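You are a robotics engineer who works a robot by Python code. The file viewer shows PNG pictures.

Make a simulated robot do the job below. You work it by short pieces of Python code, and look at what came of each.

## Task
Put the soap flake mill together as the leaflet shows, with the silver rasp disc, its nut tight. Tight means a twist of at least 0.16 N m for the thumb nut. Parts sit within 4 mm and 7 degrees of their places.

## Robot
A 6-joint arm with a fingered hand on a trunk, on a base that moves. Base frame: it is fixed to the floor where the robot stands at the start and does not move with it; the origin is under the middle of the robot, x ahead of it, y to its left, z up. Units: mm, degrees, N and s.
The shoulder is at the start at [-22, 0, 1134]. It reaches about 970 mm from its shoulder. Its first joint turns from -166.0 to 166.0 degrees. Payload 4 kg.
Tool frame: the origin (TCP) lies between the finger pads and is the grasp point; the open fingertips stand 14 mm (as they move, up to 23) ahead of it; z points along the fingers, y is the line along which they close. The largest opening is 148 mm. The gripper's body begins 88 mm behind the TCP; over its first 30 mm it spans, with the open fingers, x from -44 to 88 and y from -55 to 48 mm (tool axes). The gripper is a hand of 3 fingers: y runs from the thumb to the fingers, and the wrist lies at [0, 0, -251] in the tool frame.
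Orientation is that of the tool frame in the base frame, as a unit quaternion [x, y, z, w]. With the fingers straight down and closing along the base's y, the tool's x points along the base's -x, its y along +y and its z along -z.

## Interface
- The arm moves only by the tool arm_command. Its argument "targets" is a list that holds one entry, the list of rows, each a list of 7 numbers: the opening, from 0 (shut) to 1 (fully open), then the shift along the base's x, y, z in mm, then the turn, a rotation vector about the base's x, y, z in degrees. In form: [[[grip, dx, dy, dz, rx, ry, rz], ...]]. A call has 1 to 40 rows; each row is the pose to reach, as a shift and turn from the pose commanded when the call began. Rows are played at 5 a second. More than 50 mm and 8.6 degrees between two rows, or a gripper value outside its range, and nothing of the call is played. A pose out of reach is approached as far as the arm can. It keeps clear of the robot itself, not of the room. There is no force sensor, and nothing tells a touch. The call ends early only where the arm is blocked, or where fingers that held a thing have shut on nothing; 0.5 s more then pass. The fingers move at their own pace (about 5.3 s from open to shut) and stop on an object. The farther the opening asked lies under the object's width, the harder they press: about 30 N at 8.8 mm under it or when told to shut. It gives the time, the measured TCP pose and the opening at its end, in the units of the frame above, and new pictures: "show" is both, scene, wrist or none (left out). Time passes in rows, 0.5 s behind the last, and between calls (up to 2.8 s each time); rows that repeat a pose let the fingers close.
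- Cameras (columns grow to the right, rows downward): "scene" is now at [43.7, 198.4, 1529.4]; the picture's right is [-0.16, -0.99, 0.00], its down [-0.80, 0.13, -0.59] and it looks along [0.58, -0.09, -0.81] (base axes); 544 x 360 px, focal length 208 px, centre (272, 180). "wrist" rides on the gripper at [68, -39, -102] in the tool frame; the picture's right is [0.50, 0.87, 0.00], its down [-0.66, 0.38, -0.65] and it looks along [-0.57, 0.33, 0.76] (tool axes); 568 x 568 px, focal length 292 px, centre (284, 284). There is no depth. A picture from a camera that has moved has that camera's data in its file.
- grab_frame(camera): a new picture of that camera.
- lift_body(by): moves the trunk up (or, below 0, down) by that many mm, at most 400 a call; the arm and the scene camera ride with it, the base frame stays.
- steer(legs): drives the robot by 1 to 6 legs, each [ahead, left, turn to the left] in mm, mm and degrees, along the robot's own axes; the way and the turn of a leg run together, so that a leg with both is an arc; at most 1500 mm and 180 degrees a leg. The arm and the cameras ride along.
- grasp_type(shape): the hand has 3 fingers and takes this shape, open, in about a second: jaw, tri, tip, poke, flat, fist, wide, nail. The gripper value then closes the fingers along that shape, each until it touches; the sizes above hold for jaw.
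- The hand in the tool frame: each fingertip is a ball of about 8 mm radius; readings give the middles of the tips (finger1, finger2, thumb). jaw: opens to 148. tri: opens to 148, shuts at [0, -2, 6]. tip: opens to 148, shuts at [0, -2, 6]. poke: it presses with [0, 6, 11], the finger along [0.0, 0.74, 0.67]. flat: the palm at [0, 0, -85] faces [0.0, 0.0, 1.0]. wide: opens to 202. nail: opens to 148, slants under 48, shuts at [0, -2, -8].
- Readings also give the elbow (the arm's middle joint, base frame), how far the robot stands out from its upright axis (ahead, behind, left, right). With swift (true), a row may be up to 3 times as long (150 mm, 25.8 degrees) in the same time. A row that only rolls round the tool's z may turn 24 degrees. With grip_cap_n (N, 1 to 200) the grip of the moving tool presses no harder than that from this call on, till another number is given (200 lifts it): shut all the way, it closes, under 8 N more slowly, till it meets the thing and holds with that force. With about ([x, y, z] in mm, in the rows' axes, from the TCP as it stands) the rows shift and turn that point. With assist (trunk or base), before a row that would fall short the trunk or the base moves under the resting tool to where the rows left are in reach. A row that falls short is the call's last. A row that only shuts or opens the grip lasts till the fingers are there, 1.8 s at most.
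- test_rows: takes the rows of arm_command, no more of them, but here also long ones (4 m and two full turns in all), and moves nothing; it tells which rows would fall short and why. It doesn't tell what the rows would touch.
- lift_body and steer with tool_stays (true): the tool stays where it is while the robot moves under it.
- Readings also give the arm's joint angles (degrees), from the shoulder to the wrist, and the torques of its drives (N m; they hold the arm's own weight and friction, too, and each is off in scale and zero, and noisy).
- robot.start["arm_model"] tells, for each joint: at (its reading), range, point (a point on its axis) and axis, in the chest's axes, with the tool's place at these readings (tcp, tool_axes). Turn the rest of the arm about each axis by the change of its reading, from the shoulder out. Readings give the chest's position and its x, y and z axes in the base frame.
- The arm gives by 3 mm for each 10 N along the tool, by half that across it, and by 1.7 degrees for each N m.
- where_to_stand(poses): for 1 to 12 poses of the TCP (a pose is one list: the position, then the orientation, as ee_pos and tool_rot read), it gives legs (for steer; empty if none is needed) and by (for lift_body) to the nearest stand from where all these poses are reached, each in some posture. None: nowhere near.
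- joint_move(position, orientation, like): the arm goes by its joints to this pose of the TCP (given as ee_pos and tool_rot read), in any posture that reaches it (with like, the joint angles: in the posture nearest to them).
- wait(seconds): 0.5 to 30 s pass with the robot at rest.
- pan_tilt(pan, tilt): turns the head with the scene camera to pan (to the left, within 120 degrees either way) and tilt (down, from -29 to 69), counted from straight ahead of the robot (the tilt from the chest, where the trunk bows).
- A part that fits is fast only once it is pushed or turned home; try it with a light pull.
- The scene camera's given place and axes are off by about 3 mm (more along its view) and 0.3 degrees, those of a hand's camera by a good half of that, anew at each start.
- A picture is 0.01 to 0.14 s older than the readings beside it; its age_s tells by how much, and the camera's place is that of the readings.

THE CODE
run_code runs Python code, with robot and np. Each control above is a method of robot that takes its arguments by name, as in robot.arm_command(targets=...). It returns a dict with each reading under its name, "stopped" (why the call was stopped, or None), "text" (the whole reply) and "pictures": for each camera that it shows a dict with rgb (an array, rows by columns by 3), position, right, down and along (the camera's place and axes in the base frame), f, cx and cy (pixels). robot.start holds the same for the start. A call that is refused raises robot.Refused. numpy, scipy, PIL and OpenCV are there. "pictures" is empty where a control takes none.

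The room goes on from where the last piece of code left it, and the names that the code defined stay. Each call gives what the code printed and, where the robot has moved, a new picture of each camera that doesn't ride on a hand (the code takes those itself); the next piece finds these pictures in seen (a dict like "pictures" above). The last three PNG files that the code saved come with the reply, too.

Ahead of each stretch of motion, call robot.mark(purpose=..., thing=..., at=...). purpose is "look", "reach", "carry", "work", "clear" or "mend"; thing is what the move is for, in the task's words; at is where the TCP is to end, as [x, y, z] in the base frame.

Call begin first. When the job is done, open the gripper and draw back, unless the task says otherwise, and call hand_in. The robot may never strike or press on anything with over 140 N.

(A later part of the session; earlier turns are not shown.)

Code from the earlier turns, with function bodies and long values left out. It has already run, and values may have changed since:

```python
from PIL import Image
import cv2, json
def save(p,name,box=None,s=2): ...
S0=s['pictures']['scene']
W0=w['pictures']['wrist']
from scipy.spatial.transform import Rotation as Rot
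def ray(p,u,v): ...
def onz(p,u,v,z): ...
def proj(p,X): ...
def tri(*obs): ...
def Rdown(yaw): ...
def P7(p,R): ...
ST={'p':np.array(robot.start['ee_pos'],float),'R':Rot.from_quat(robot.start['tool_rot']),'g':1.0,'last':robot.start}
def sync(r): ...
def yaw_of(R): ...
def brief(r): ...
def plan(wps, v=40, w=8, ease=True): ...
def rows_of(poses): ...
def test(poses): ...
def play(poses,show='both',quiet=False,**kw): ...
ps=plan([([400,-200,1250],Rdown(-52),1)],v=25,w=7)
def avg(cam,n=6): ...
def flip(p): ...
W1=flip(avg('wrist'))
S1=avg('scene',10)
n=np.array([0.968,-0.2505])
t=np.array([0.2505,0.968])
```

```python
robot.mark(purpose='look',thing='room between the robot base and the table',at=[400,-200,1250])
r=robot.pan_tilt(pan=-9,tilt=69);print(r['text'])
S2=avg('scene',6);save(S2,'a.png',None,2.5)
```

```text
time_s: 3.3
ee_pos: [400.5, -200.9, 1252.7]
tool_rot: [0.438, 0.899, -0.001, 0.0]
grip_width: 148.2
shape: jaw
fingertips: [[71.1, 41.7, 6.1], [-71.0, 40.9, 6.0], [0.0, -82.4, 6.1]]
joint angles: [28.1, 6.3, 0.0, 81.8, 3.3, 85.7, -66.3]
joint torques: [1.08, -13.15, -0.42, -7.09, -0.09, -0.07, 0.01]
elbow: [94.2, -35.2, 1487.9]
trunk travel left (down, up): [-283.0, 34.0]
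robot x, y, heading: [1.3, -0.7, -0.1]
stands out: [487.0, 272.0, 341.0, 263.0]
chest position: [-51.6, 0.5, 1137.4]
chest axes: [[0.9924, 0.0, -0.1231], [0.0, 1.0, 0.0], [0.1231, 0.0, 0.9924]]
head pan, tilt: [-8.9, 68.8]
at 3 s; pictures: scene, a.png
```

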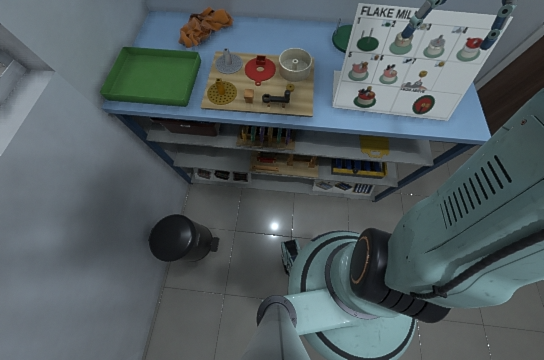

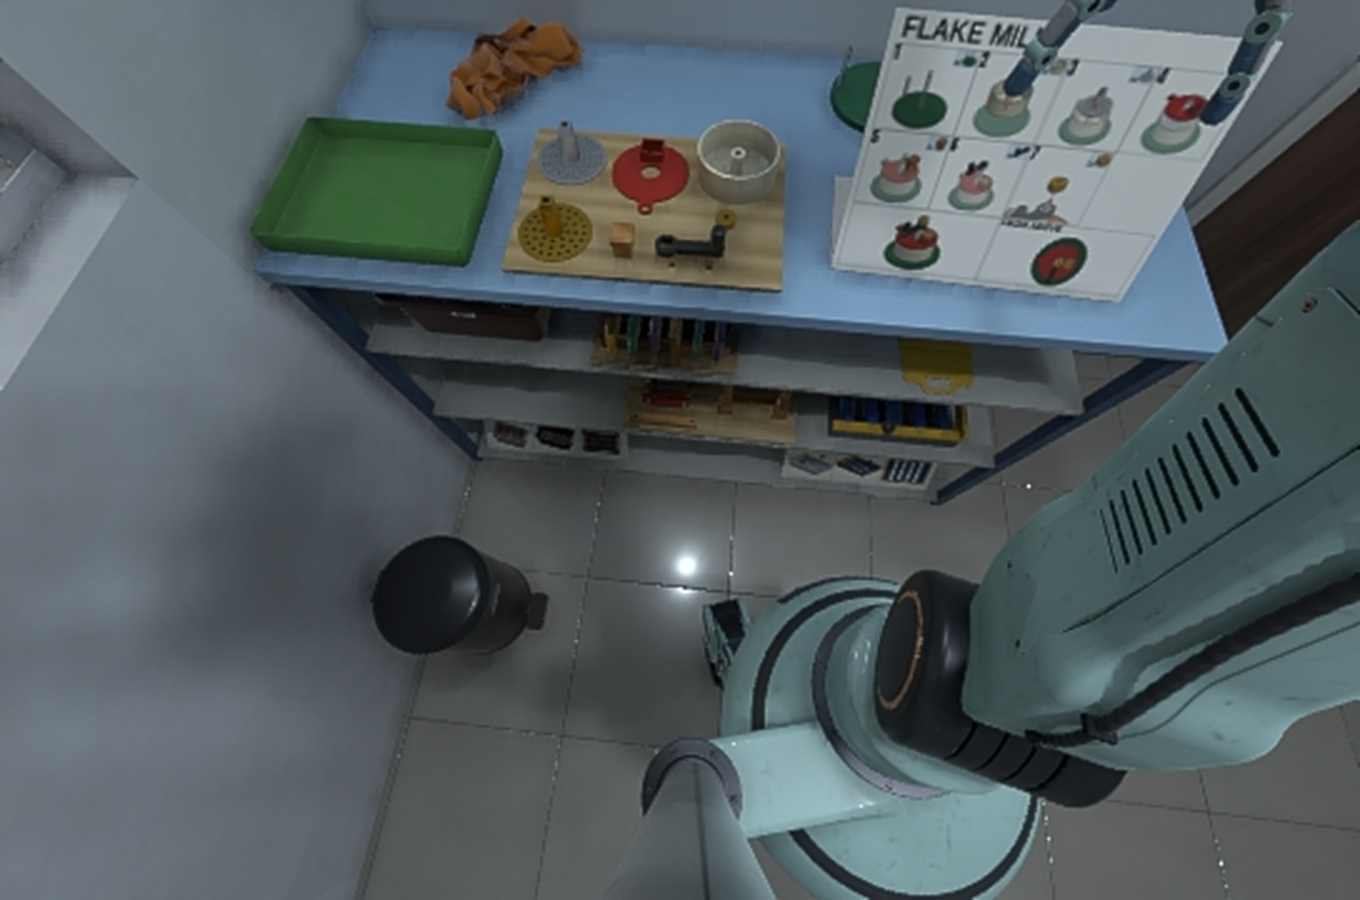

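```python
print('knee',tri((S2,705/2.5,608/2.5),(W0,424.4,31)),tri((S2,742/2.5,600/2.5),(W0,396,9)))
for z in (800,850,900,950): print('pelvis',onz(S2,850/2.5,577/2.5,z),onz(S2,721/2.5,720/2.5,z),onz(S2,1040/2.5,815/2.5,z))
def nt(p): p=np.asarray(p);return np.array([p[:2]@n,p[:2]@t,p[2]])
for nm,(a,b,c,d) in dict(tr=(1228,352,1351,991),sh1=(1082,413,1119,1066),sh2=(995,466,1006,1122),foot=(936,503,938,1159),board=(781,288,349,1065)).items():
    X,e=tri((S2,a/2.5,b/2.5),(W1,c/2.4,d/2.4));print(nm,X,nt(X),e)
save(S2,'a.png',(240,105,400,280),7)
```

```text
knee (array([107.22, 140.15, 388.19]), [5.7, 5.7]) (array([111.58,  61.39, 386.06]), [6.3, 6.3])
pelvis [ 83.95 -38.65 800.  ] [-57.81 163.8  800.  ] [-211.27 -182.32  800.  ]
pelvis [ 79.94 -21.82 850.  ] [-51.88 166.43 850.  ] [-194.57 -155.41  850.  ]
pelvis [ 75.94  -4.99 900.  ] [-45.94 169.06 900.  ] [-177.87 -128.5   900.  ]
pelvis [ 71.93  11.84 950.  ] [-40.01 171.69 950.  ] [-161.17 -101.59  950.  ]
tr [ 298.03 -630.11  874.78] [ 446.34 -535.29  874.78] [1.2, 1.2]
sh1 [ 317.64 -596.69  641.74] [ 456.95 -498.02  641.74] [0.8, 0.8]
sh2 [ 316.78 -597.27  351.99] [ 456.25 -498.81  351.99] [1.0, 1.0]
foot [ 312.89 -600.29   37.54] [ 453.25 -502.7    37.54] [1.6, 1.6]
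board [495.48 -23.2  885.29] [485.44 101.66 885.29] [1.3, 1.3]
at 3 s; pictures: a.png
```

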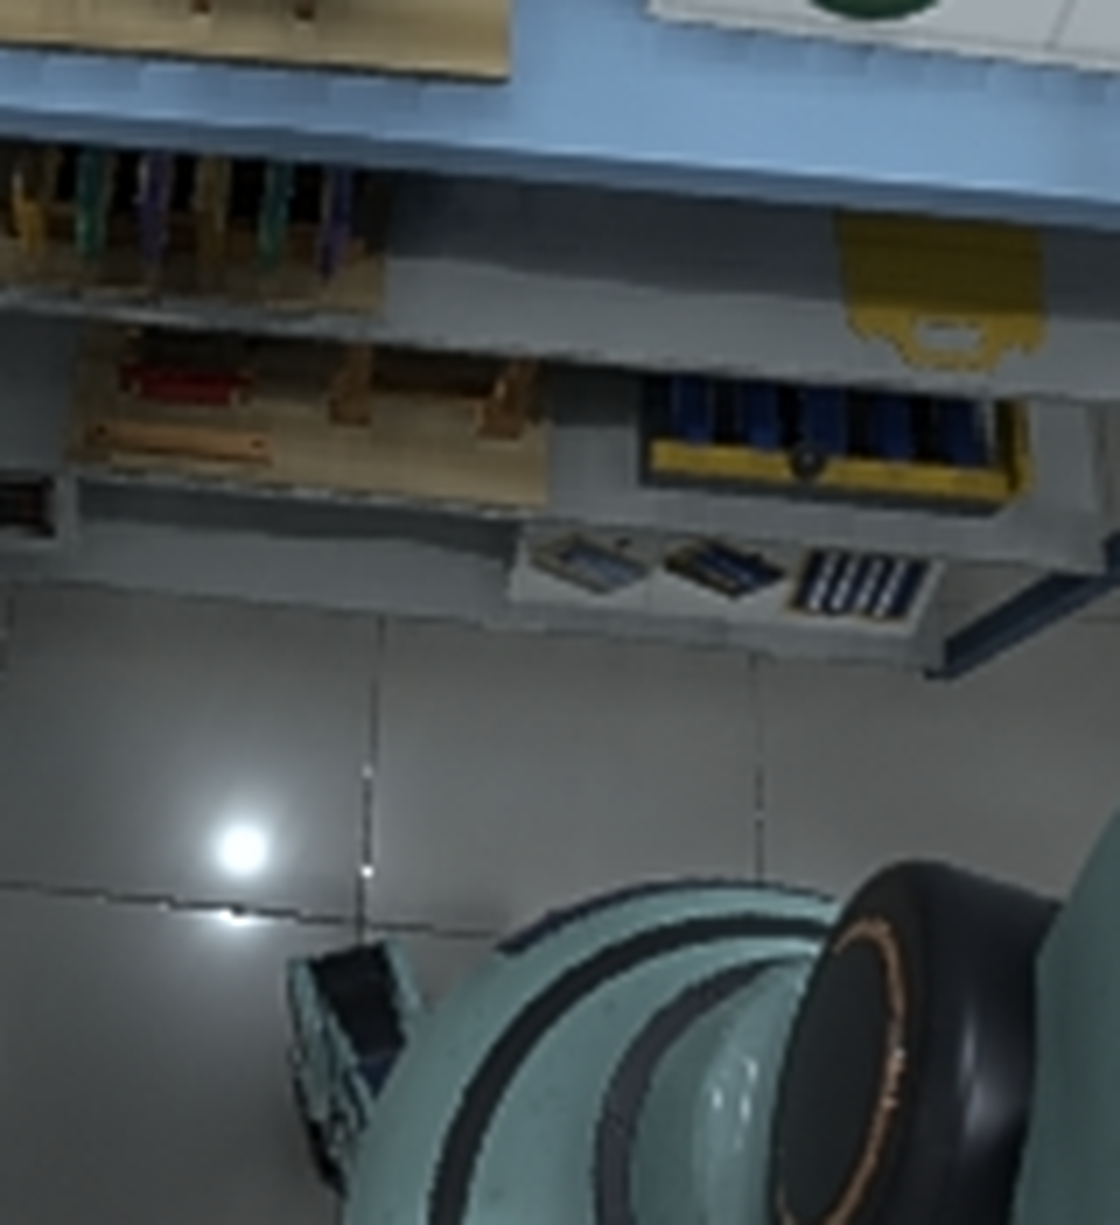

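```python
def leg_to(xy,head):
    x,y,h=ST['last']['robot x, y, heading'];th=head-h
    a=np.radians(h+th/2);D=np.array(xy)-[x,y];k=np.sinc(np.radians(th/2)/np.pi)
    return [float((np.cos(a)*D[0]+np.sin(a)*D[1])/k),float((-np.sin(a)*D[0]+np.cos(a)*D[1])/k),float(th)]
def xy(nn,tt): return n*nn+t*tt
sync(r)
L=leg_to(xy(172,30),-14.5);print(L)
robot.mark(purpose='reach',thing='soap flake mill parts on the table',at=[float(v) for v in xy(572,-170)]+[1252])
r=robot.steer(legs=[L]);print(r['text']);sync(r)
S3=avg('scene',6);W3=flip(avg('wrist',6));save(W3,'a.png',None,2.2)
```

```text
[173.46306148799562, 8.730592247239342, -14.4]
time_s: 5.1
ee_pos: [511.5, -299.7, 1251.3]
tool_rot: [0.541, 0.841, 0.0, 0.0]
grip_width: 148.2
shape: jaw
fingertips: [[71.1, 41.7, 6.1], [-71.0, 40.9, 6.0], [0.0, -82.4, 6.1]]
joint angles: [28.1, 6.3, 0.0, 81.8, 3.3, 85.7, -66.3]
joint torques: [0.99, -13.26, -0.53, -6.84, -0.18, -0.06, 0.03]
elbow: [252.5, -66.3, 1490.7]
trunk travel left (down, up): [-283.0, 34.0]
robot x, y, heading: [171.9, -13.4, -13.8]
stands out: [488.0, 271.0, 342.0, 263.0]
chest position: [120.9, 0.4, 1136.9]
chest axes: [[0.9643, -0.2341, -0.1238], [0.2359, 0.9718, -0.0001], [0.1204, -0.0291, 0.9923]]
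head pan, tilt: [-8.9, 68.8]
at 5 s; pictures: scene, a.png
```

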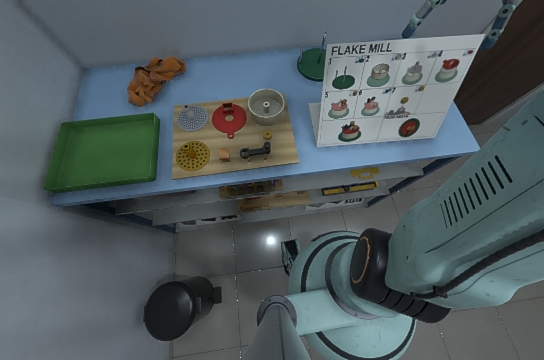

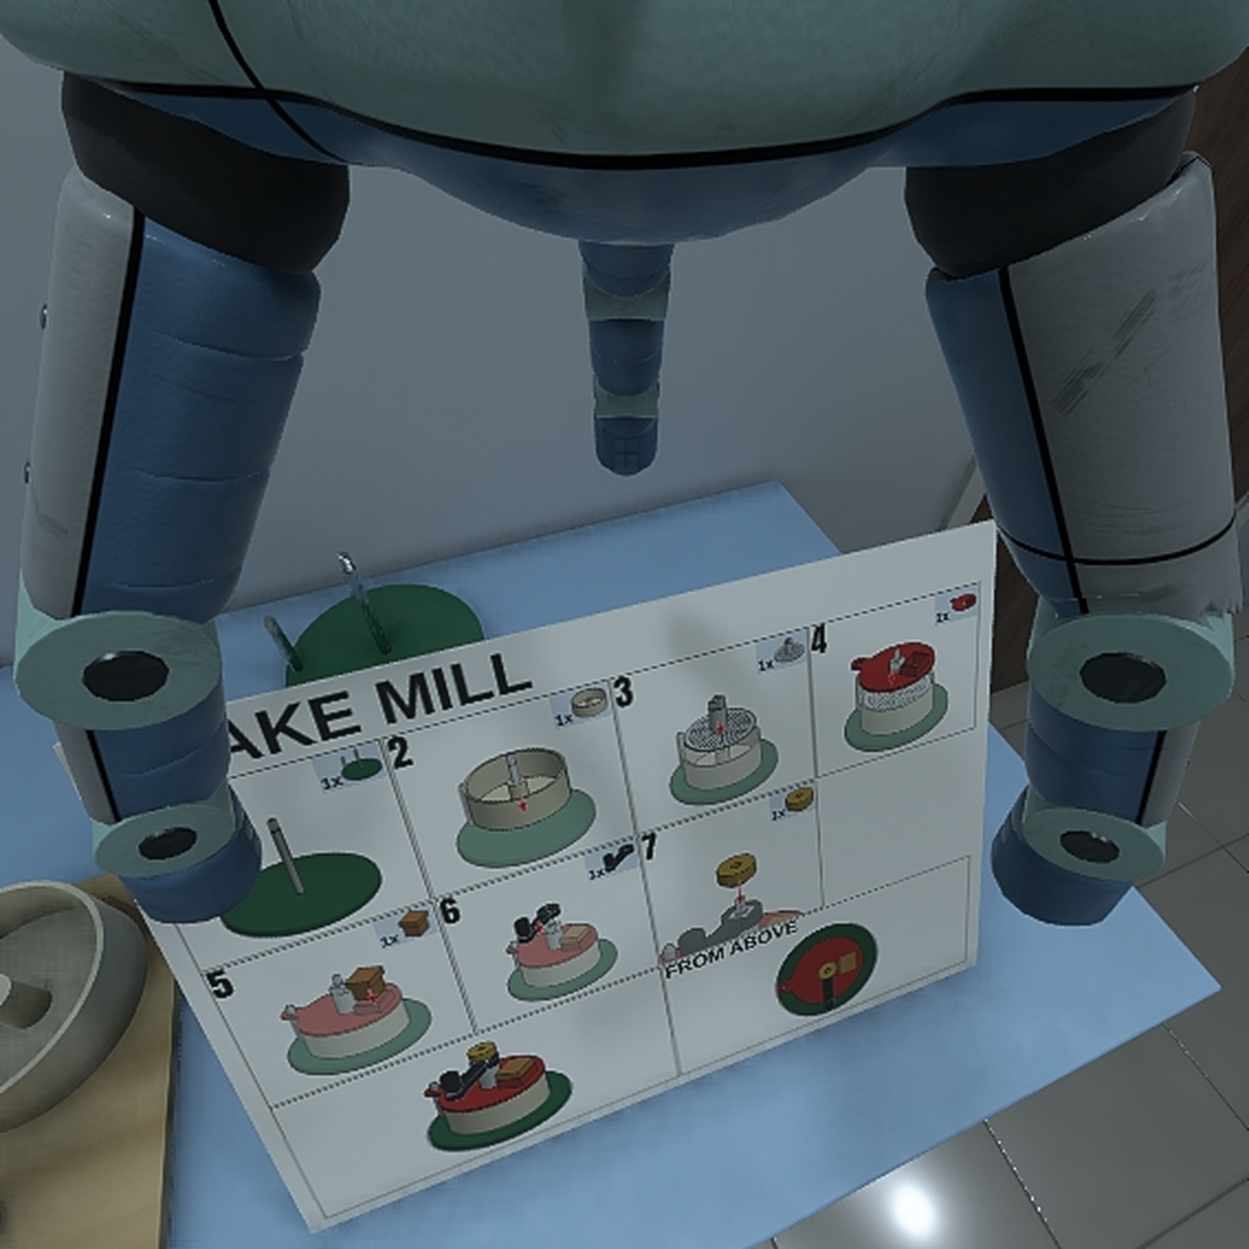

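```python
save(S3,'a.png',(285,20,345,90),16);save(W3,'b.png',(105,240,235,320),10)
print(tri((W3,344/2.2,552/2.2),(S3,324.5,32.5),(W1,574/2.4,461/2.4)))
print(onz(W3,385/2.2,651/2.2,890),onz(W3,299/2.2,667/2.2,890))
for z in (925,1075):
    test([(np.array([885,-293,z]),Rdown(-60),1)])
    rr=robot.where_to_stand(poses=[P7([885,-293,z],Rdown(-60))]); print(rr['text'])
```

```text
(array([ 883.15, -292.99, 1004.21]), [0.8, 1.3, 1.5])
[ 873.71 -290.66  890.  ] [ 900.94 -220.72  890.  ]
would fall short: row 1 (row 1: the arm is stretched; short by 108.0 mm and 1.0 degrees; no clear posture reaches the last pose from here; it does with the base 200.0 mm ahead and 0.0 to the left; it does with the tool turned by [-8.0, -29.0, 0.0] degrees about the base axes; with assist the robot looks for a place from which the rows are in reach)
fingertips at the last pose, as now bent (base frame): [[885.0, -211.0, 919.0], [956.0, -334.0, 919.0], [814.0, -334.0, 920.0]]
legs: None
by: None
would fall short: row 1 (row 1: the arm is stretched; short by 133.0 mm and 2.0 degrees; no clear posture reaches the last pose from here; it does with the base 200.0 mm ahead and 0.0 to the left; with assist the robot looks for a place from which the rows are in reach)
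fingertips at the last pose, as now bent (base frame): [[885.0, -211.0, 1069.0], [956.0, -334.0, 1069.0], [814.0, -334.0, 1070.0]]
legs: None
by: None
at 5 s; pictures: scene, a.png, b.png
```

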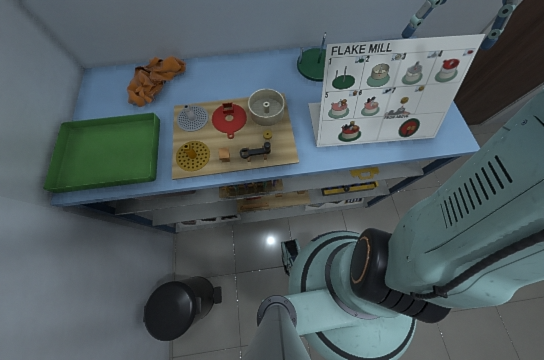

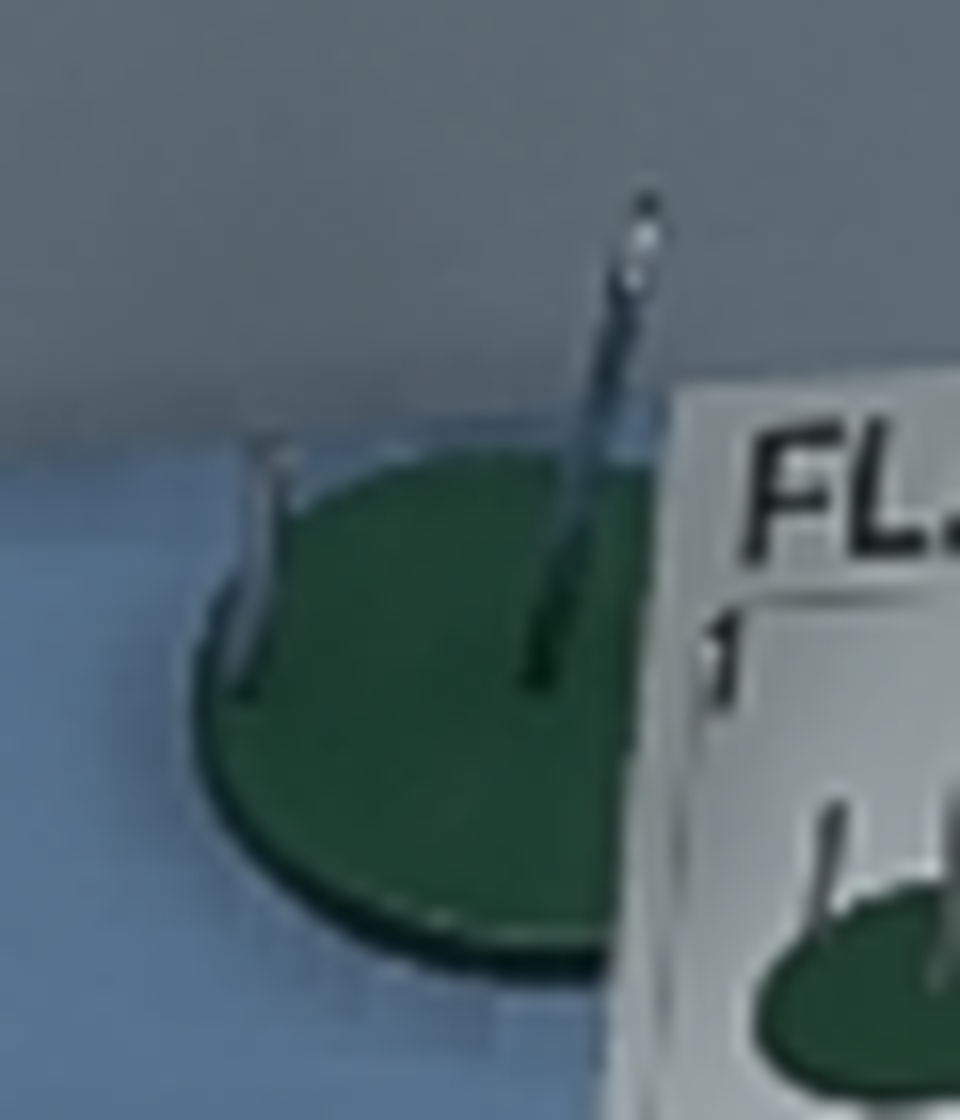

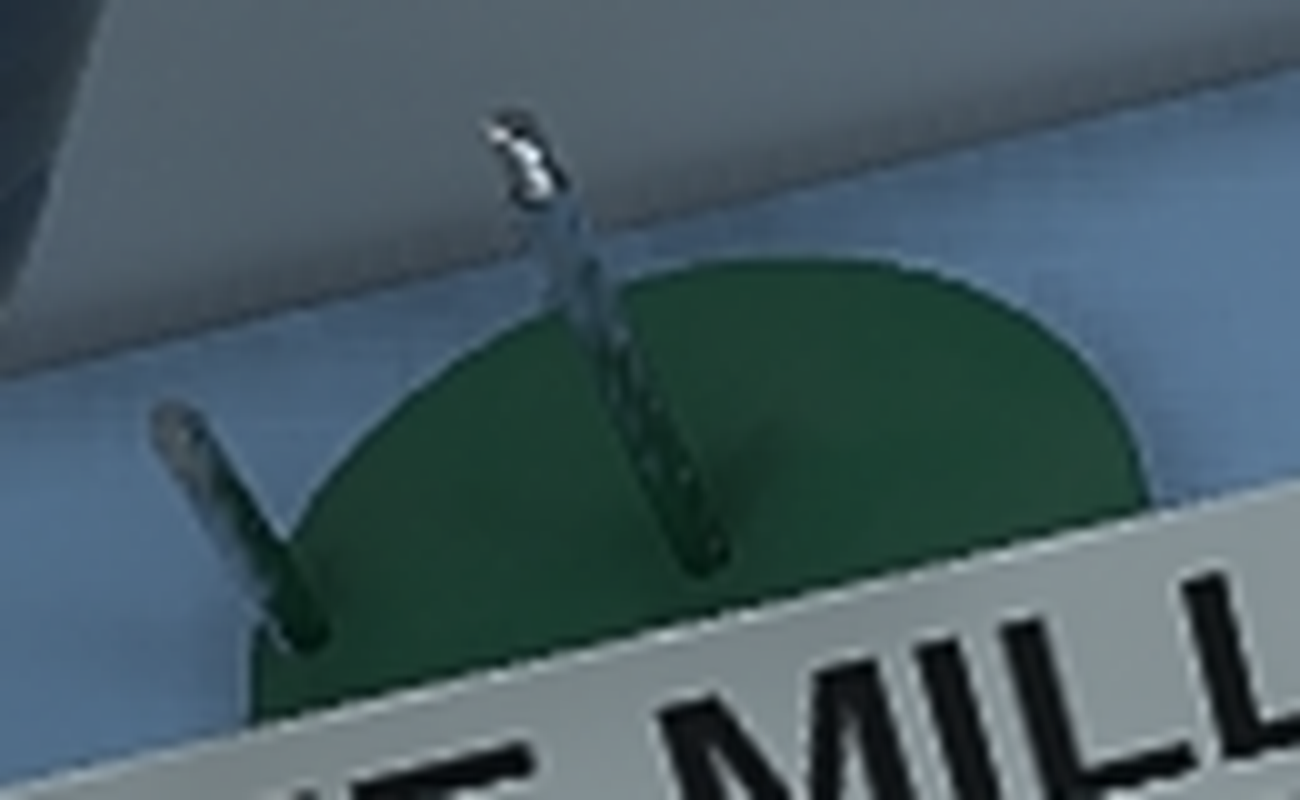

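```python
L=leg_to(xy(308,-10),-13.8);print(L)
robot.mark(purpose='reach',thing='soap flake mill parts on the table',at=[float(v) for v in xy(708,-205)]+[1252])
r=robot.steer(legs=[L]);print(r['text']);sync(r)
S4=avg('scene',8);W4=flip(avg('wrist',8));R4=r;save(W4,'a.png',None,2.2);save(S4,'b.png',(160,120,320,240),8)
for z in (925,1075,1100,1125):
    test([(np.array([883,-293,z]),Rdown(-60),1)])
```

```text
[137.68365058556395, -41.7983832035682, 0.0]
time_s: 8.2
ee_pos: [536.2, -314.0, 1252.0]
tool_rot: [0.541, 0.841, 0.0, 0.0]
grip_width: 148.2
shape: jaw
fingertips: [[71.1, 41.7, 6.1], [-71.0, 40.9, 6.0], [0.0, -82.4, 6.1]]
joint angles: [28.1, 6.3, 0.0, 81.8, 3.3, 85.7, -66.3]
joint torques: [1.07, -13.53, -0.32, -7.2, -0.11, -0.06, -0.04]
elbow: [273.5, -85.9, 1490.7]
trunk travel left (down, up): [-283.0, 34.0]
robot x, y, heading: [194.2, -27.0, -13.6]
stands out: [487.0, 272.0, 341.0, 263.0]
chest position: [143.8, -13.3, 1139.1]
chest axes: [[0.9643, -0.2343, -0.1231], [0.2361, 0.9717, 0.0], [0.1196, -0.0291, 0.9924]]
head pan, tilt: [-8.9, 68.8]
stopped in leg 1: the robot was blocked (the scanner: something stands in the base's way); the commanded pose is now the measured one
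would fall short: row 1 (row 1: the arm is stretched; short by 61.0 mm and 1.0 degrees; no clear posture reaches the last pose from here; it does with the base 100.0 mm ahead and 0.0 to the left; it does with the tool turned by [-8.0, -29.0, 0.0] degrees about the base axes; with assist the robot looks for a place from which the rows are in reach)
fingertips at the last pose, as now bent (base frame): [[883.0, -211.0, 919.0], [954.0, -334.0, 919.0], [812.0, -334.0, 919.0]]
would fall short: row 1 (row 1: the arm is stretched; short by 93.0 mm and 2.0 degrees; no clear posture reaches the last pose from here; it does with the base 200.0 mm ahead and 0.0 to the left; it does with the tool turned by [-8.0, -29.0, 0.0] degrees about the base axes; with assist the robot looks for a place from which the rows are in reach)
fingertips at the last pose, as now bent (base frame): [[883.0, -211.0, 1069.0], [954.0, -334.0, 1069.0], [812.0, -334.0, 1069.0]]
would fall short: row 1 (row 1: the arm is stretched; short by 101.0 mm and 1.0 degrees; no clear posture reaches the last pose from here; it does with the base 200.0 mm ahead and 0.0 to the left; it does with the tool turned by [-8.0, -29.0, 0.0] degrees about the base axes; with assist the robot looks for a place from which the rows are in reach)
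fingertips at the last pose, as now bent (base frame): [[883.0, -211.0, 1094.0], [954.0, -334.0, 1094.0], [812.0, -334.0, 1094.0]]
would fall short: row 1 (row 1: the arm is stretched; short by 109.0 mm and 1.0 degrees; no clear posture reaches the last pose from here; it does with the base 200.0 mm ahead and 0.0 to the left; it does with the tool turned by [-8.0, -29.0, 0.0] degrees about the base axes; with assist the robot looks for a place from which the rows are in reach)
fingertips at the last pose, as now bent (base frame): [[883.0, -211.0, 1119.0], [954.0, -334.0, 1119.0], [812.0, -334.0, 1119.0]]
at 8 s; pictures: scene, a.png, b.png
```

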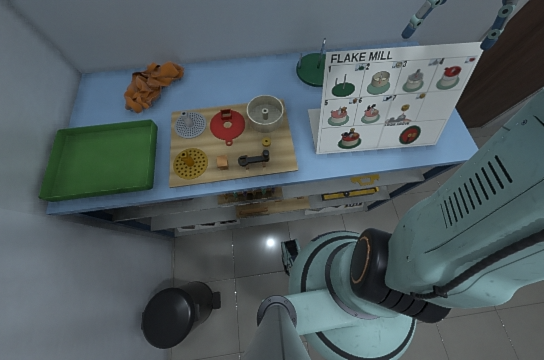

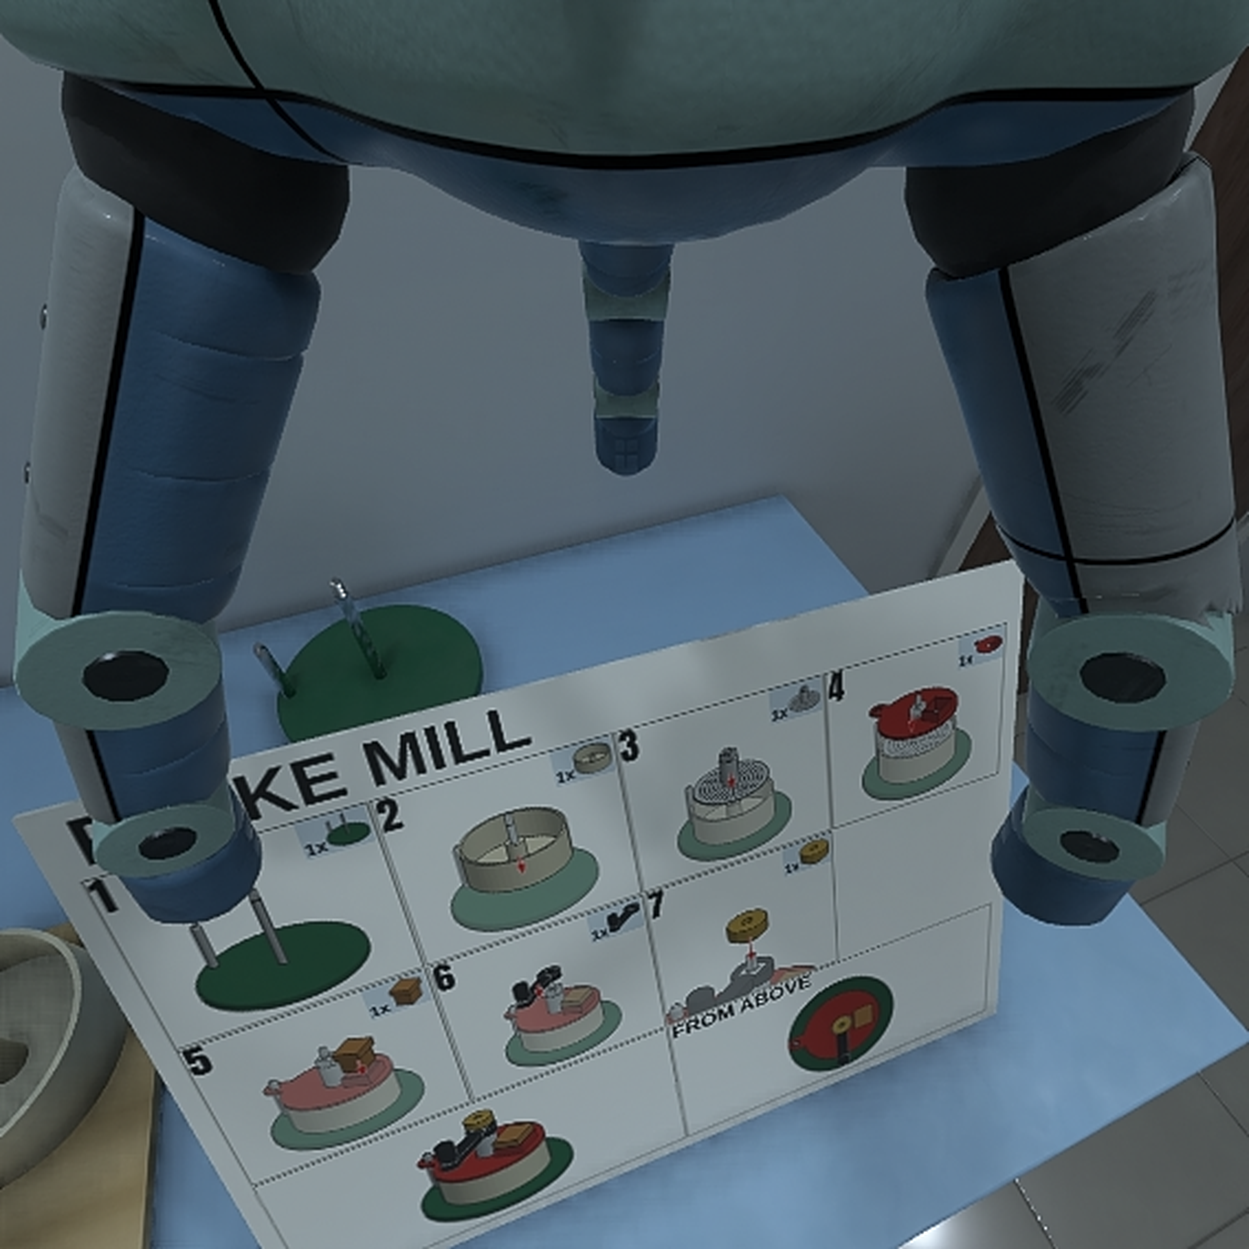

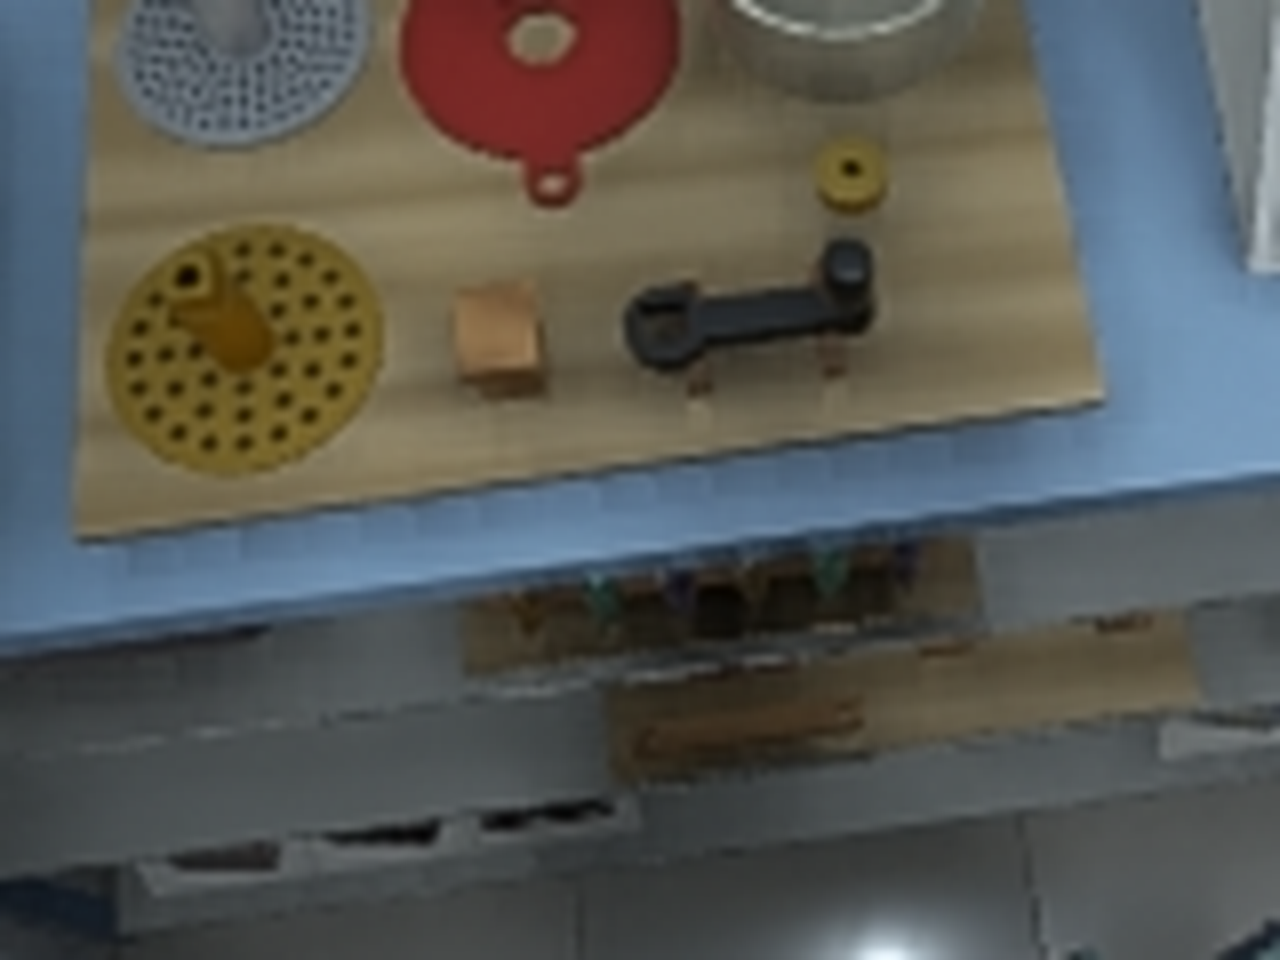

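```python
def shoulder(r=None):
    r=r or ST['last'];A=np.array(r['chest axes']);return np.array(r['chest position'])+30*A[0]
def ok(poses):
    x=robot.test_rows(targets=[rows_of(poses)])['text'];return x.startswith('every'),x.split('\n')[0]
sh=shoulder();print(sh,nt(sh))
M=np.array([883,-293.]);u=(M-sh[:2]);print(np.linalg.norm(u));u/=np.linalg.norm(u)
for z in (925,1005,1075):
    for d in range(660,765,10):
        p=np.r_[sh[:2]+u*d,z];o,x=ok(plan([(p,Rdown(-60),1)],v=25))
        if not o or d>=680: print(z,d,round(float(np.linalg.norm(p+[0,0,251]-sh))),x[:330])
```

```text
[ 172.73  -20.33 1135.41] [ 172.29   23.59 1135.41]
760.8116505955991
925 680 681 every row is in reach
925 690 691 every row is in reach
925 700 701 every row is in reach
925 710 711 every row is in reach
925 720 721 every row is in reach
925 730 731 would fall short: row 19 (row 19: the arm is stretched; short by 8.0 mm and 0.0 degrees; no clear posture reaches the last pose from here; it does with the base 100.0 mm ahead and 0.0 to the left; it does with the tool turned by [-4.0, -14.0, 0.0] degrees about the base axes; with assist the robot looks for a place from which th
925 740 741 would fall short: row 19 (row 19: the arm is stretched; short by 25.0 mm and 0.0 degrees; no clear posture reaches the last pose from here; it does with the base 100.0 mm ahead and 0.0 to the left; it does with the tool turned by [15.0, -26.0, 0.0] degrees about the base axes; with assist the robot looks for a place from which t
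925 750 751 would fall short: row 18, 19 (row 18: the arm is stretched; short by 15.0 mm and 0.0 degrees; no clear posture reaches the last pose from here; it does with the base 100.0 mm ahead and 0.0 to the left; it does with the tool turned by [-8.0, -29.0, 0.0] degrees about the base axes; with assist the robot looks for a place from whi
925 760 761 would fall short: row 18, 19, 20 (row 18: the arm is stretched; short by 10.0 mm and 0.0 degrees; no clear posture reaches the last pose from here; it does with the base 100.0 mm ahead and 0.0 to the left; it does with the tool turned by [-8.0, -29.0, 0.0] degrees about the base axes; with assist the robot looks for a place from
1005 680 691 every row is in reach
1005 690 700 every row is in reach
1005 700 710 every row is in reach
1005 710 720 every row is in reach
1005 720 730 would fall short: row 16 (row 16: the arm is stretched; short by 6.0 mm and 0.0 degrees; no clear posture reaches the last pose from here; it does with the base 100.0 mm ahead and 0.0 to the left; it does with the tool turned by [-4.0, -14.0, 0.0] degrees about the base axes; with assist the robot looks for a place from which th
1005 730 740 would fall short: row 17 (row 17: the arm is stretched; short by 23.0 mm and 0.0 degrees; no clear posture reaches the last pose from here; it does with the base 100.0 mm ahead and 0.0 to the left; it does with the tool turned by [15.0, -26.0, 0.0] degrees about the base axes; with assist the robot looks for a place from which t
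1005 740 750 would fall short: row 16, 17 (row 16: the arm is stretched; short by 16.0 mm and 0.0 degrees; no clear posture reaches the last pose from here; it does with the base 100.0 mm ahead and 0.0 to the left; it does with the tool turned by [15.0, -26.0, 0.0] degrees about the base axes; with assist the robot looks for a place from whi
1005 750 760 would fall short: row 15, 16, 17 (row 15: the arm is stretched; short by 9.0 mm and 0.0 degrees; no clear posture reaches the last pose from here; it does with the base 100.0 mm ahead and 0.0 to the left; it does with the tool turned by [-8.0, -29.0, 0.0] degrees about the base axes; with assist the robot looks for a place from 
1005 760 770 would fall short: row 16, 17, 18 (row 16: the arm is stretched; short by 23.0 mm and 0.0 degrees; no clear posture reaches the last pose from here; it does with the base 100.0 mm ahead and 0.0 to the left; it does with the tool turned by [-8.0, -29.0, 0.0] degrees about the base axes; with assist the robot looks for a place from
1075 680 706 every row is in reach
1075 690 716 every row is in reach
1075 700 725 every row is in reach
1075 710 735 would fall short: row 14 (row 14: the arm is stretched; short by 19.0 mm and 0.0 degrees; no clear posture reaches the last pose from here; it does with the base 100.0 mm ahead and 0.0 to the left; it does with the tool turned by [-4.0, -14.0, 0.0] degrees about the base axes; with assist the robot looks for a place from which t
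1075 720 745 would fall short: row 14, 15 (row 14: the arm is stretched; short by 10.0 mm and 0.0 degrees; no clear posture reaches the last pose from here; it does with the base 100.0 mm ahead and 0.0 to the left; it does with the tool turned by [15.0, -26.0, 0.0] degrees about the base axes; with assist the robot looks for a place from whi
1075 730 754 would fall short: row 14, 15 (row 14: the arm is stretched; short by 24.0 mm and 0.0 degrees; no clear posture reaches the last pose from here; it does with the base 100.0 mm ahead and 0.0 to the left; it does with the tool turned by [-8.0, -29.0, 0.0] degrees about the base axes; with assist the robot looks for a place from whi
1075 740 764 would fall short: row 13, 14, 15 (row 13: the arm is stretched; short by 13.0 mm and 0.0 degrees; no clear posture reaches the last pose from here; it does with the base 100.0 mm ahead and 0.0 to the left; it does with the tool turned by [-8.0, -29.0, 0.0] degrees about the base axes; with assist the robot looks for a place from
1075 750 774 would fall short: row 13, 14, 15, 16 (row 13: the arm is stretched; short by 6.0 mm and 0.0 degrees; no clear posture reaches the last pose from here; it does with the base 200.0 mm ahead and 0.0 to the left; it does with the tool turned by [-8.0, -29.0, 0.0] degrees about the base axes; with assist the robot looks for a place f
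1075 760 784 would fall short: row 13, 14, 15, 16 (row 13: the arm is stretched; short by 18.0 mm and 0.0 degrees; no clear posture reaches the last pose from here; it does with the base 200.0 mm ahead and 0.0 to the left; it does with the tool turned by [-8.0, -29.0, 0.0] degrees about the base axes; with assist the robot looks for a place
at 8 s; pictures: scene
```

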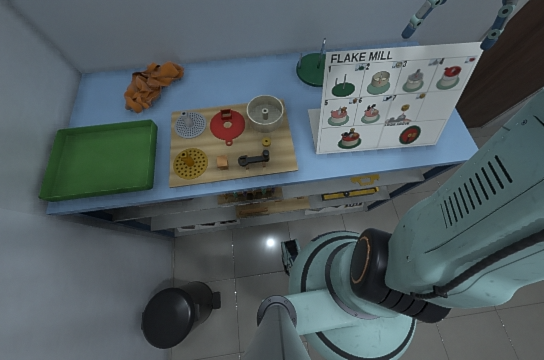

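```python
print('foot plate corner',nt(onz(S4,308.3,110,878)),'board far right',nt(onz(S4,283.5,100.5,885)))
def T(nn,tt,z): return np.r_[xy(nn,tt),z]
def lean(dn,dt):
    v=np.r_[xy(dn,dt),0]/251;v[2]=np.sqrt(1-v@v);ax=np.cross([0,0,1],v);return Rot.from_rotvec(ax/np.linalg.norm(ax)*np.arccos(v[2]))
def smooth(pts,R1=None,g1=None,v=35,w=7.5,rad=40,rs=(0,1),gs=(0,0.01),nmin=2,vend=0.35):
    # rounded path through pts, eased at both ends; turn and grip change run along the way
    P=[ST['p']]+[np.array(p,float) for p in pts];C=[P[0]]
    for a,b,c in zip(P,P[1:],P[2:]):
        r1=min(rad,np.linalg.norm(b-a)/2);r2=min(rad,np.linalg.norm(c-b)/2)
        s=b+(a-b)/np.linalg.norm(a-b)*r1;e=b+(c-b)/np.linalg.norm(c-b)*r2
        C+=[(1-k)**2*s+2*k*(1-k)*b+k*k*e for k in np.linspace(0,1,12)]
    C=np.array(C+[P[-1]]);d=np.r_[0,np.cumsum(np.linalg.norm(np.diff(C,axis=0),axis=1)+1e-9)]
    R0=ST['R'];R1=R0 if R1 is None else R1;g0=ST['g'];g1=g0 if g1 is None else g1
    rv=R1 if isinstance(R1,np.ndarray) else (R1*R0.inv()).as_rotvec(degrees=True)
    for N in range(nmin,80):
        k=np.arange(N);sp=np.minimum(1,np.minimum(vend+0.3*k,vend+0.3*(N-1-k)));s=np.cumsum(sp)/sp.sum()
        sr=np.clip((s-rs[0])/(rs[1]-rs[0]),0,1)
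        if np.diff(np.r_[0,s]).max()*d[-1]<=v and np.diff(np.r_[0,sr]).max()*np.linalg.norm(rv)<=w: break
    sg=np.clip((s-gs[0])/(gs[1]-gs[0]),0,1)
    return [(np.array([np.interp(a*d[-1],d,C[:,i]) for i in range(3)]),Rot.from_rotvec(rv*b,degrees=True)*R0,g0+(g1-g0)*c) for a,b,c in zip(s,sr,sg)]
LOG={}
def snap(name,n_=6):
    LOG[name]=dict(W=flip(avg('wrist',n_)),S=avg('scene',n_),r=ST['last'],p=ST['p'].copy(),R=ST['R']);return LOG[name]['W'],LOG[name]['S']
Rb=lean(-62,42)*Rdown(-75)
ps=smooth([T(805,-100,1195),T(916,-54,1048)],Rb,55/148,v=28,rad=60)
print(len(ps));o,x=ok(ps+[(T(928,-62,965),Rb,0.3)]);print(x)
if o:
    robot.mark(purpose='reach',thing='mill base, by its spindle',at=T(928,-62,965).tolist())
    r=play(ps);W5,S5=snap('pre_base');save(W5,'a.png',None,2.2);save(S5,'b.png',(250,0,410,120),7)
```

```text
foot plate corner [723.27  16.31 878.  ] board far right [774.58 102.85 885.  ]
17
every row is in reach
t 12.0 stop None pos [873.4, -282.5, 1049.5] ypr [-75.94 -15.57   7.8 ] w 54.3
  tips [[30.0, 18.2, 6.5], [-29.9, 18.2, 6.0], [0.4, -35.6, 5.9]]
  q [4.0, 49.9, 0.0, 42.2, -9.2, 66.2, -29.9] tau [0.74, -25.14, -0.35, -7.36, -0.21, -0.35, -0.05] elbow [494.9, -119.9, 1304.6]
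at 12 s; pictures: scene, a.png, b.png
```

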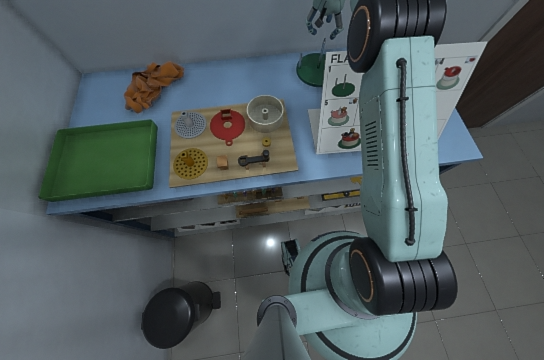

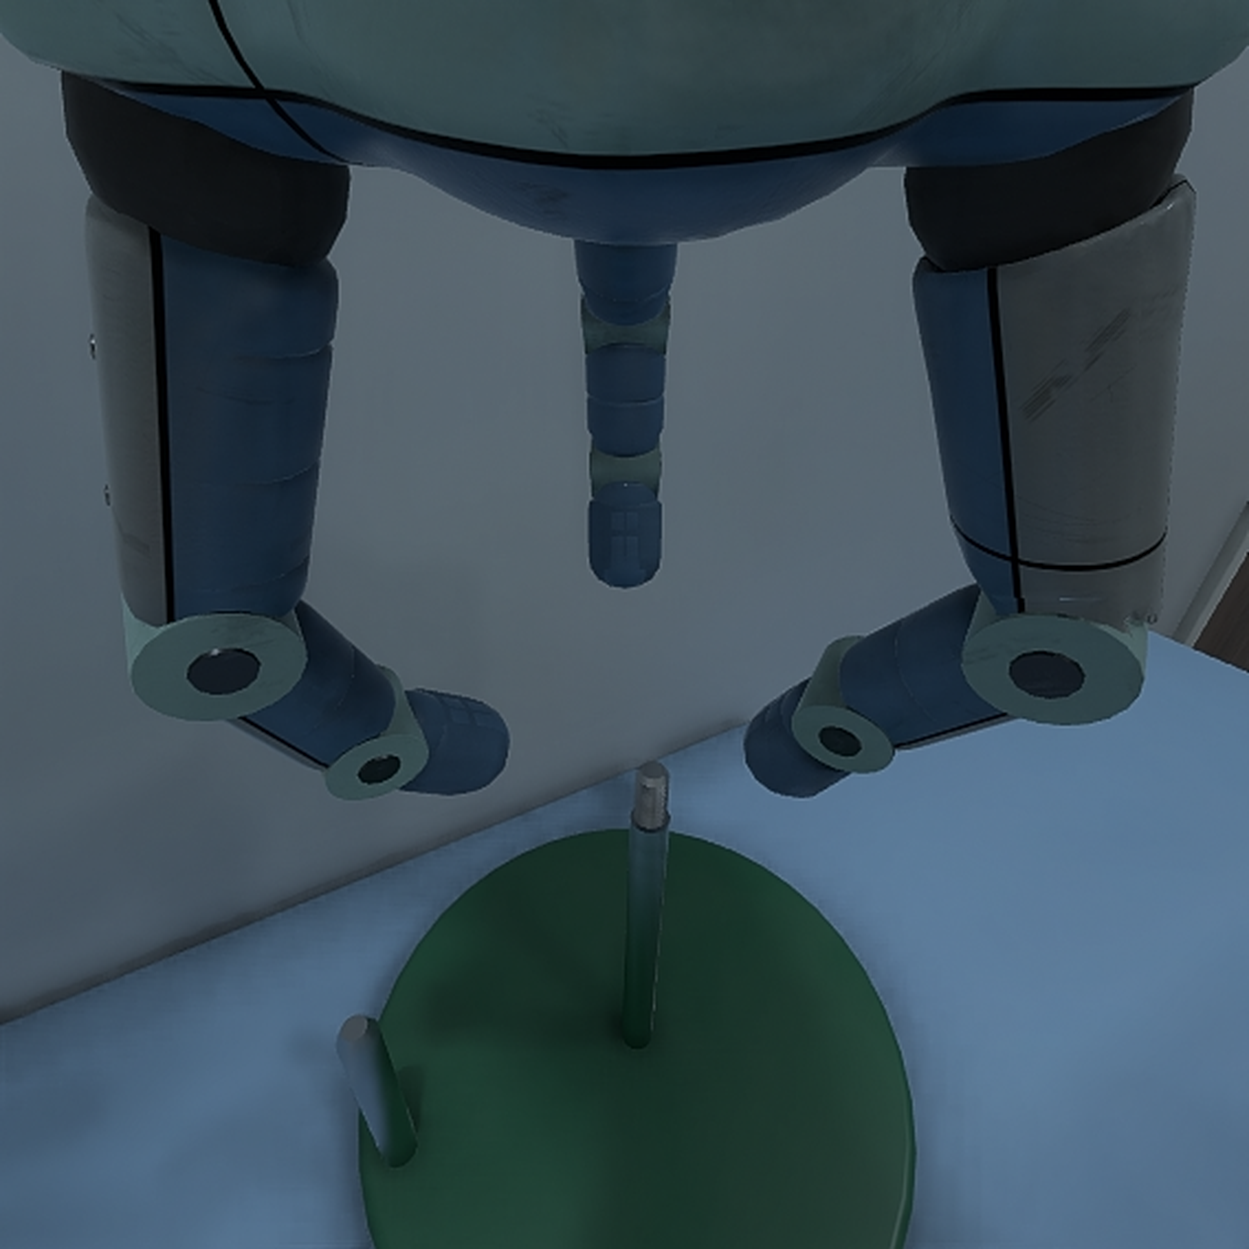

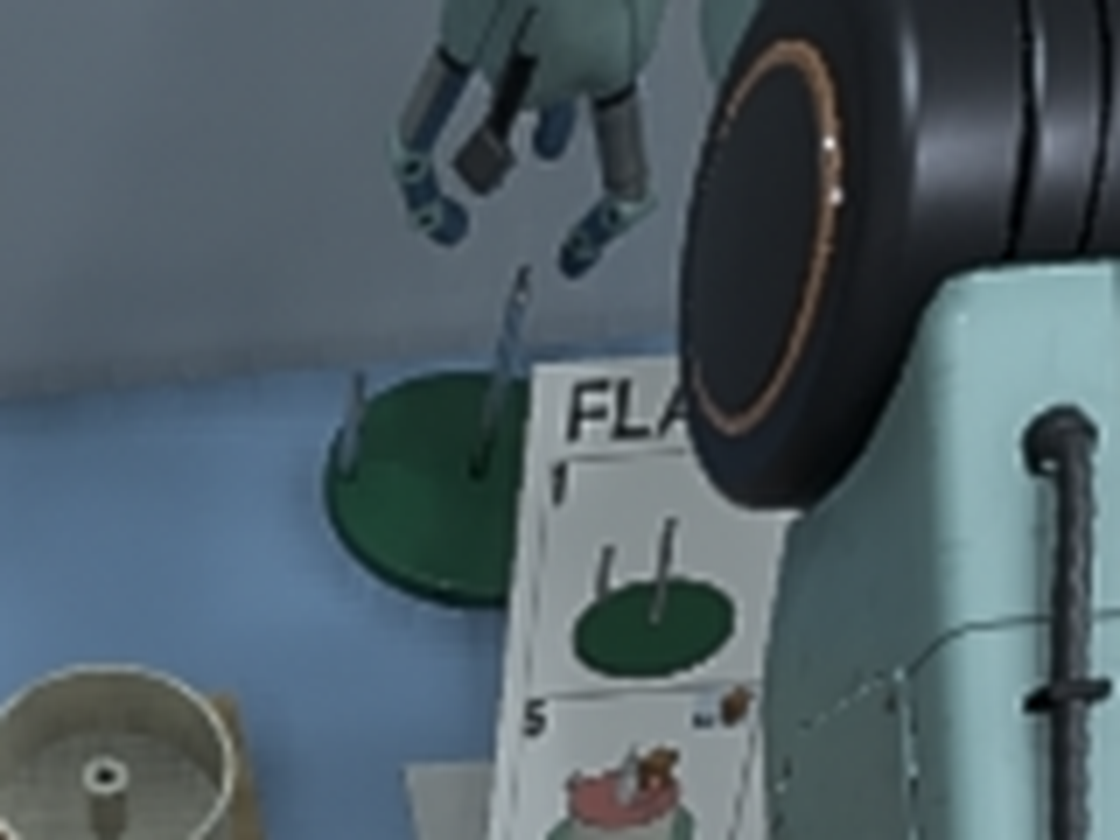

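```python
def circ(c,r,R=None,N=72):
    a=np.linspace(0,2*np.pi,N);P=np.c_[r*np.cos(a),r*np.sin(a),0*a]
    return np.array(c)+(P if R is None else R.apply(P))
def ball(p,c,r):
    d=np.array(c)-p['position'];d/=np.linalg.norm(d);return circ(c,r,Rot.align_vectors([d],[[0,0,1]])[0])
def show(p,name,box=None,s=2,lines=(),gain=1.0,grid=0):
    H,Wd=p['rgb'].shape[:2];box=box or (0,0,Wd,H)
    a=(255*np.clip(p['rgb']/255.*gain,0,1)**0.85).astype(np.uint8)
    im=Image.fromarray(a).crop(box);im=np.array(im.resize((int(im.width*s),int(im.height*s)),Image.BICUBIC))
    cols=[(255,255,0),(255,0,255),(0,255,255),(255,80,80),(0,255,0)]
    for i,L in enumerate(lines):
        q=(proj(p,np.atleast_2d(L))-box[:2])*s
        for x,y in q:
            if abs(x)<1e4 and abs(y)<1e4: cv2.circle(im,(int((x-.5)*16),int((y-.5)*16)),16 if len(q)>1 else 40,cols[i%5],-1,cv2.LINE_AA,4)
    Image.fromarray(im).save(name)
def tipsw(r=None):
    r=r or ST['last'];return np.array(r['ee_pos'])+Rot.from_quat(r['tool_rot']).apply(np.array(r['fingertips']))
def seg(a,b,N=25): return np.linspace(np.array(a,float),np.array(b,float),N)
tip,e=tri((W5,653/2.2,770/2.2),(W3,105+508/10,240+117/10),(W4,337/2.2,580/2.2),(S3,285+648/16,20+198/16));print(tip,e)
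ft,e=tri((W5,637/2.2,1037/2.2),(W3,105+706/10,240+558/10),(W4,380/2.2,674/2.2),(S3,285+538/16,20+680/16));print(ft,e)
pt,e=tri((W5,356/2.2,1029/2.2),(W3,105+170/10,240+410/10),(S3,285+277/16,20+452/16));print(pt,e)
pf,e=tri((W5,398/2.2,1149/2.2),(W3,105+306/10,240+630/10),(S3,285+240/16,20+690/16));print(pf,e)
show(W5,'a.png',(140,200,430,568),3.6,[ball(W5,c,8) for c in tipsw()]+[circ(ft,86),circ(tip,3)],gain=1.6)
print(W5['position'],ST['p'],r['ee_pos'],r['chest position'])
```

```text
[ 872.76 -291.79 1011.73] [2.4, 0.4, 0.6, 2.4]
[ 871.99 -290.88  891.97] [1.4, 0.8, 3.0, 2.2]
[ 902.96 -220.89  952.03] [0.3, 1.9, 2.1]
[ 901.31 -219.82  888.08] [0.6, 1.7, 1.2]
[ 799.1 -207.1 1124.7] [ 873.16 -281.73 1048.  ] [873.4, -282.5, 1049.5] [143.8, -13.3, 1139.1]
at 12 s; pictures: a.png
```

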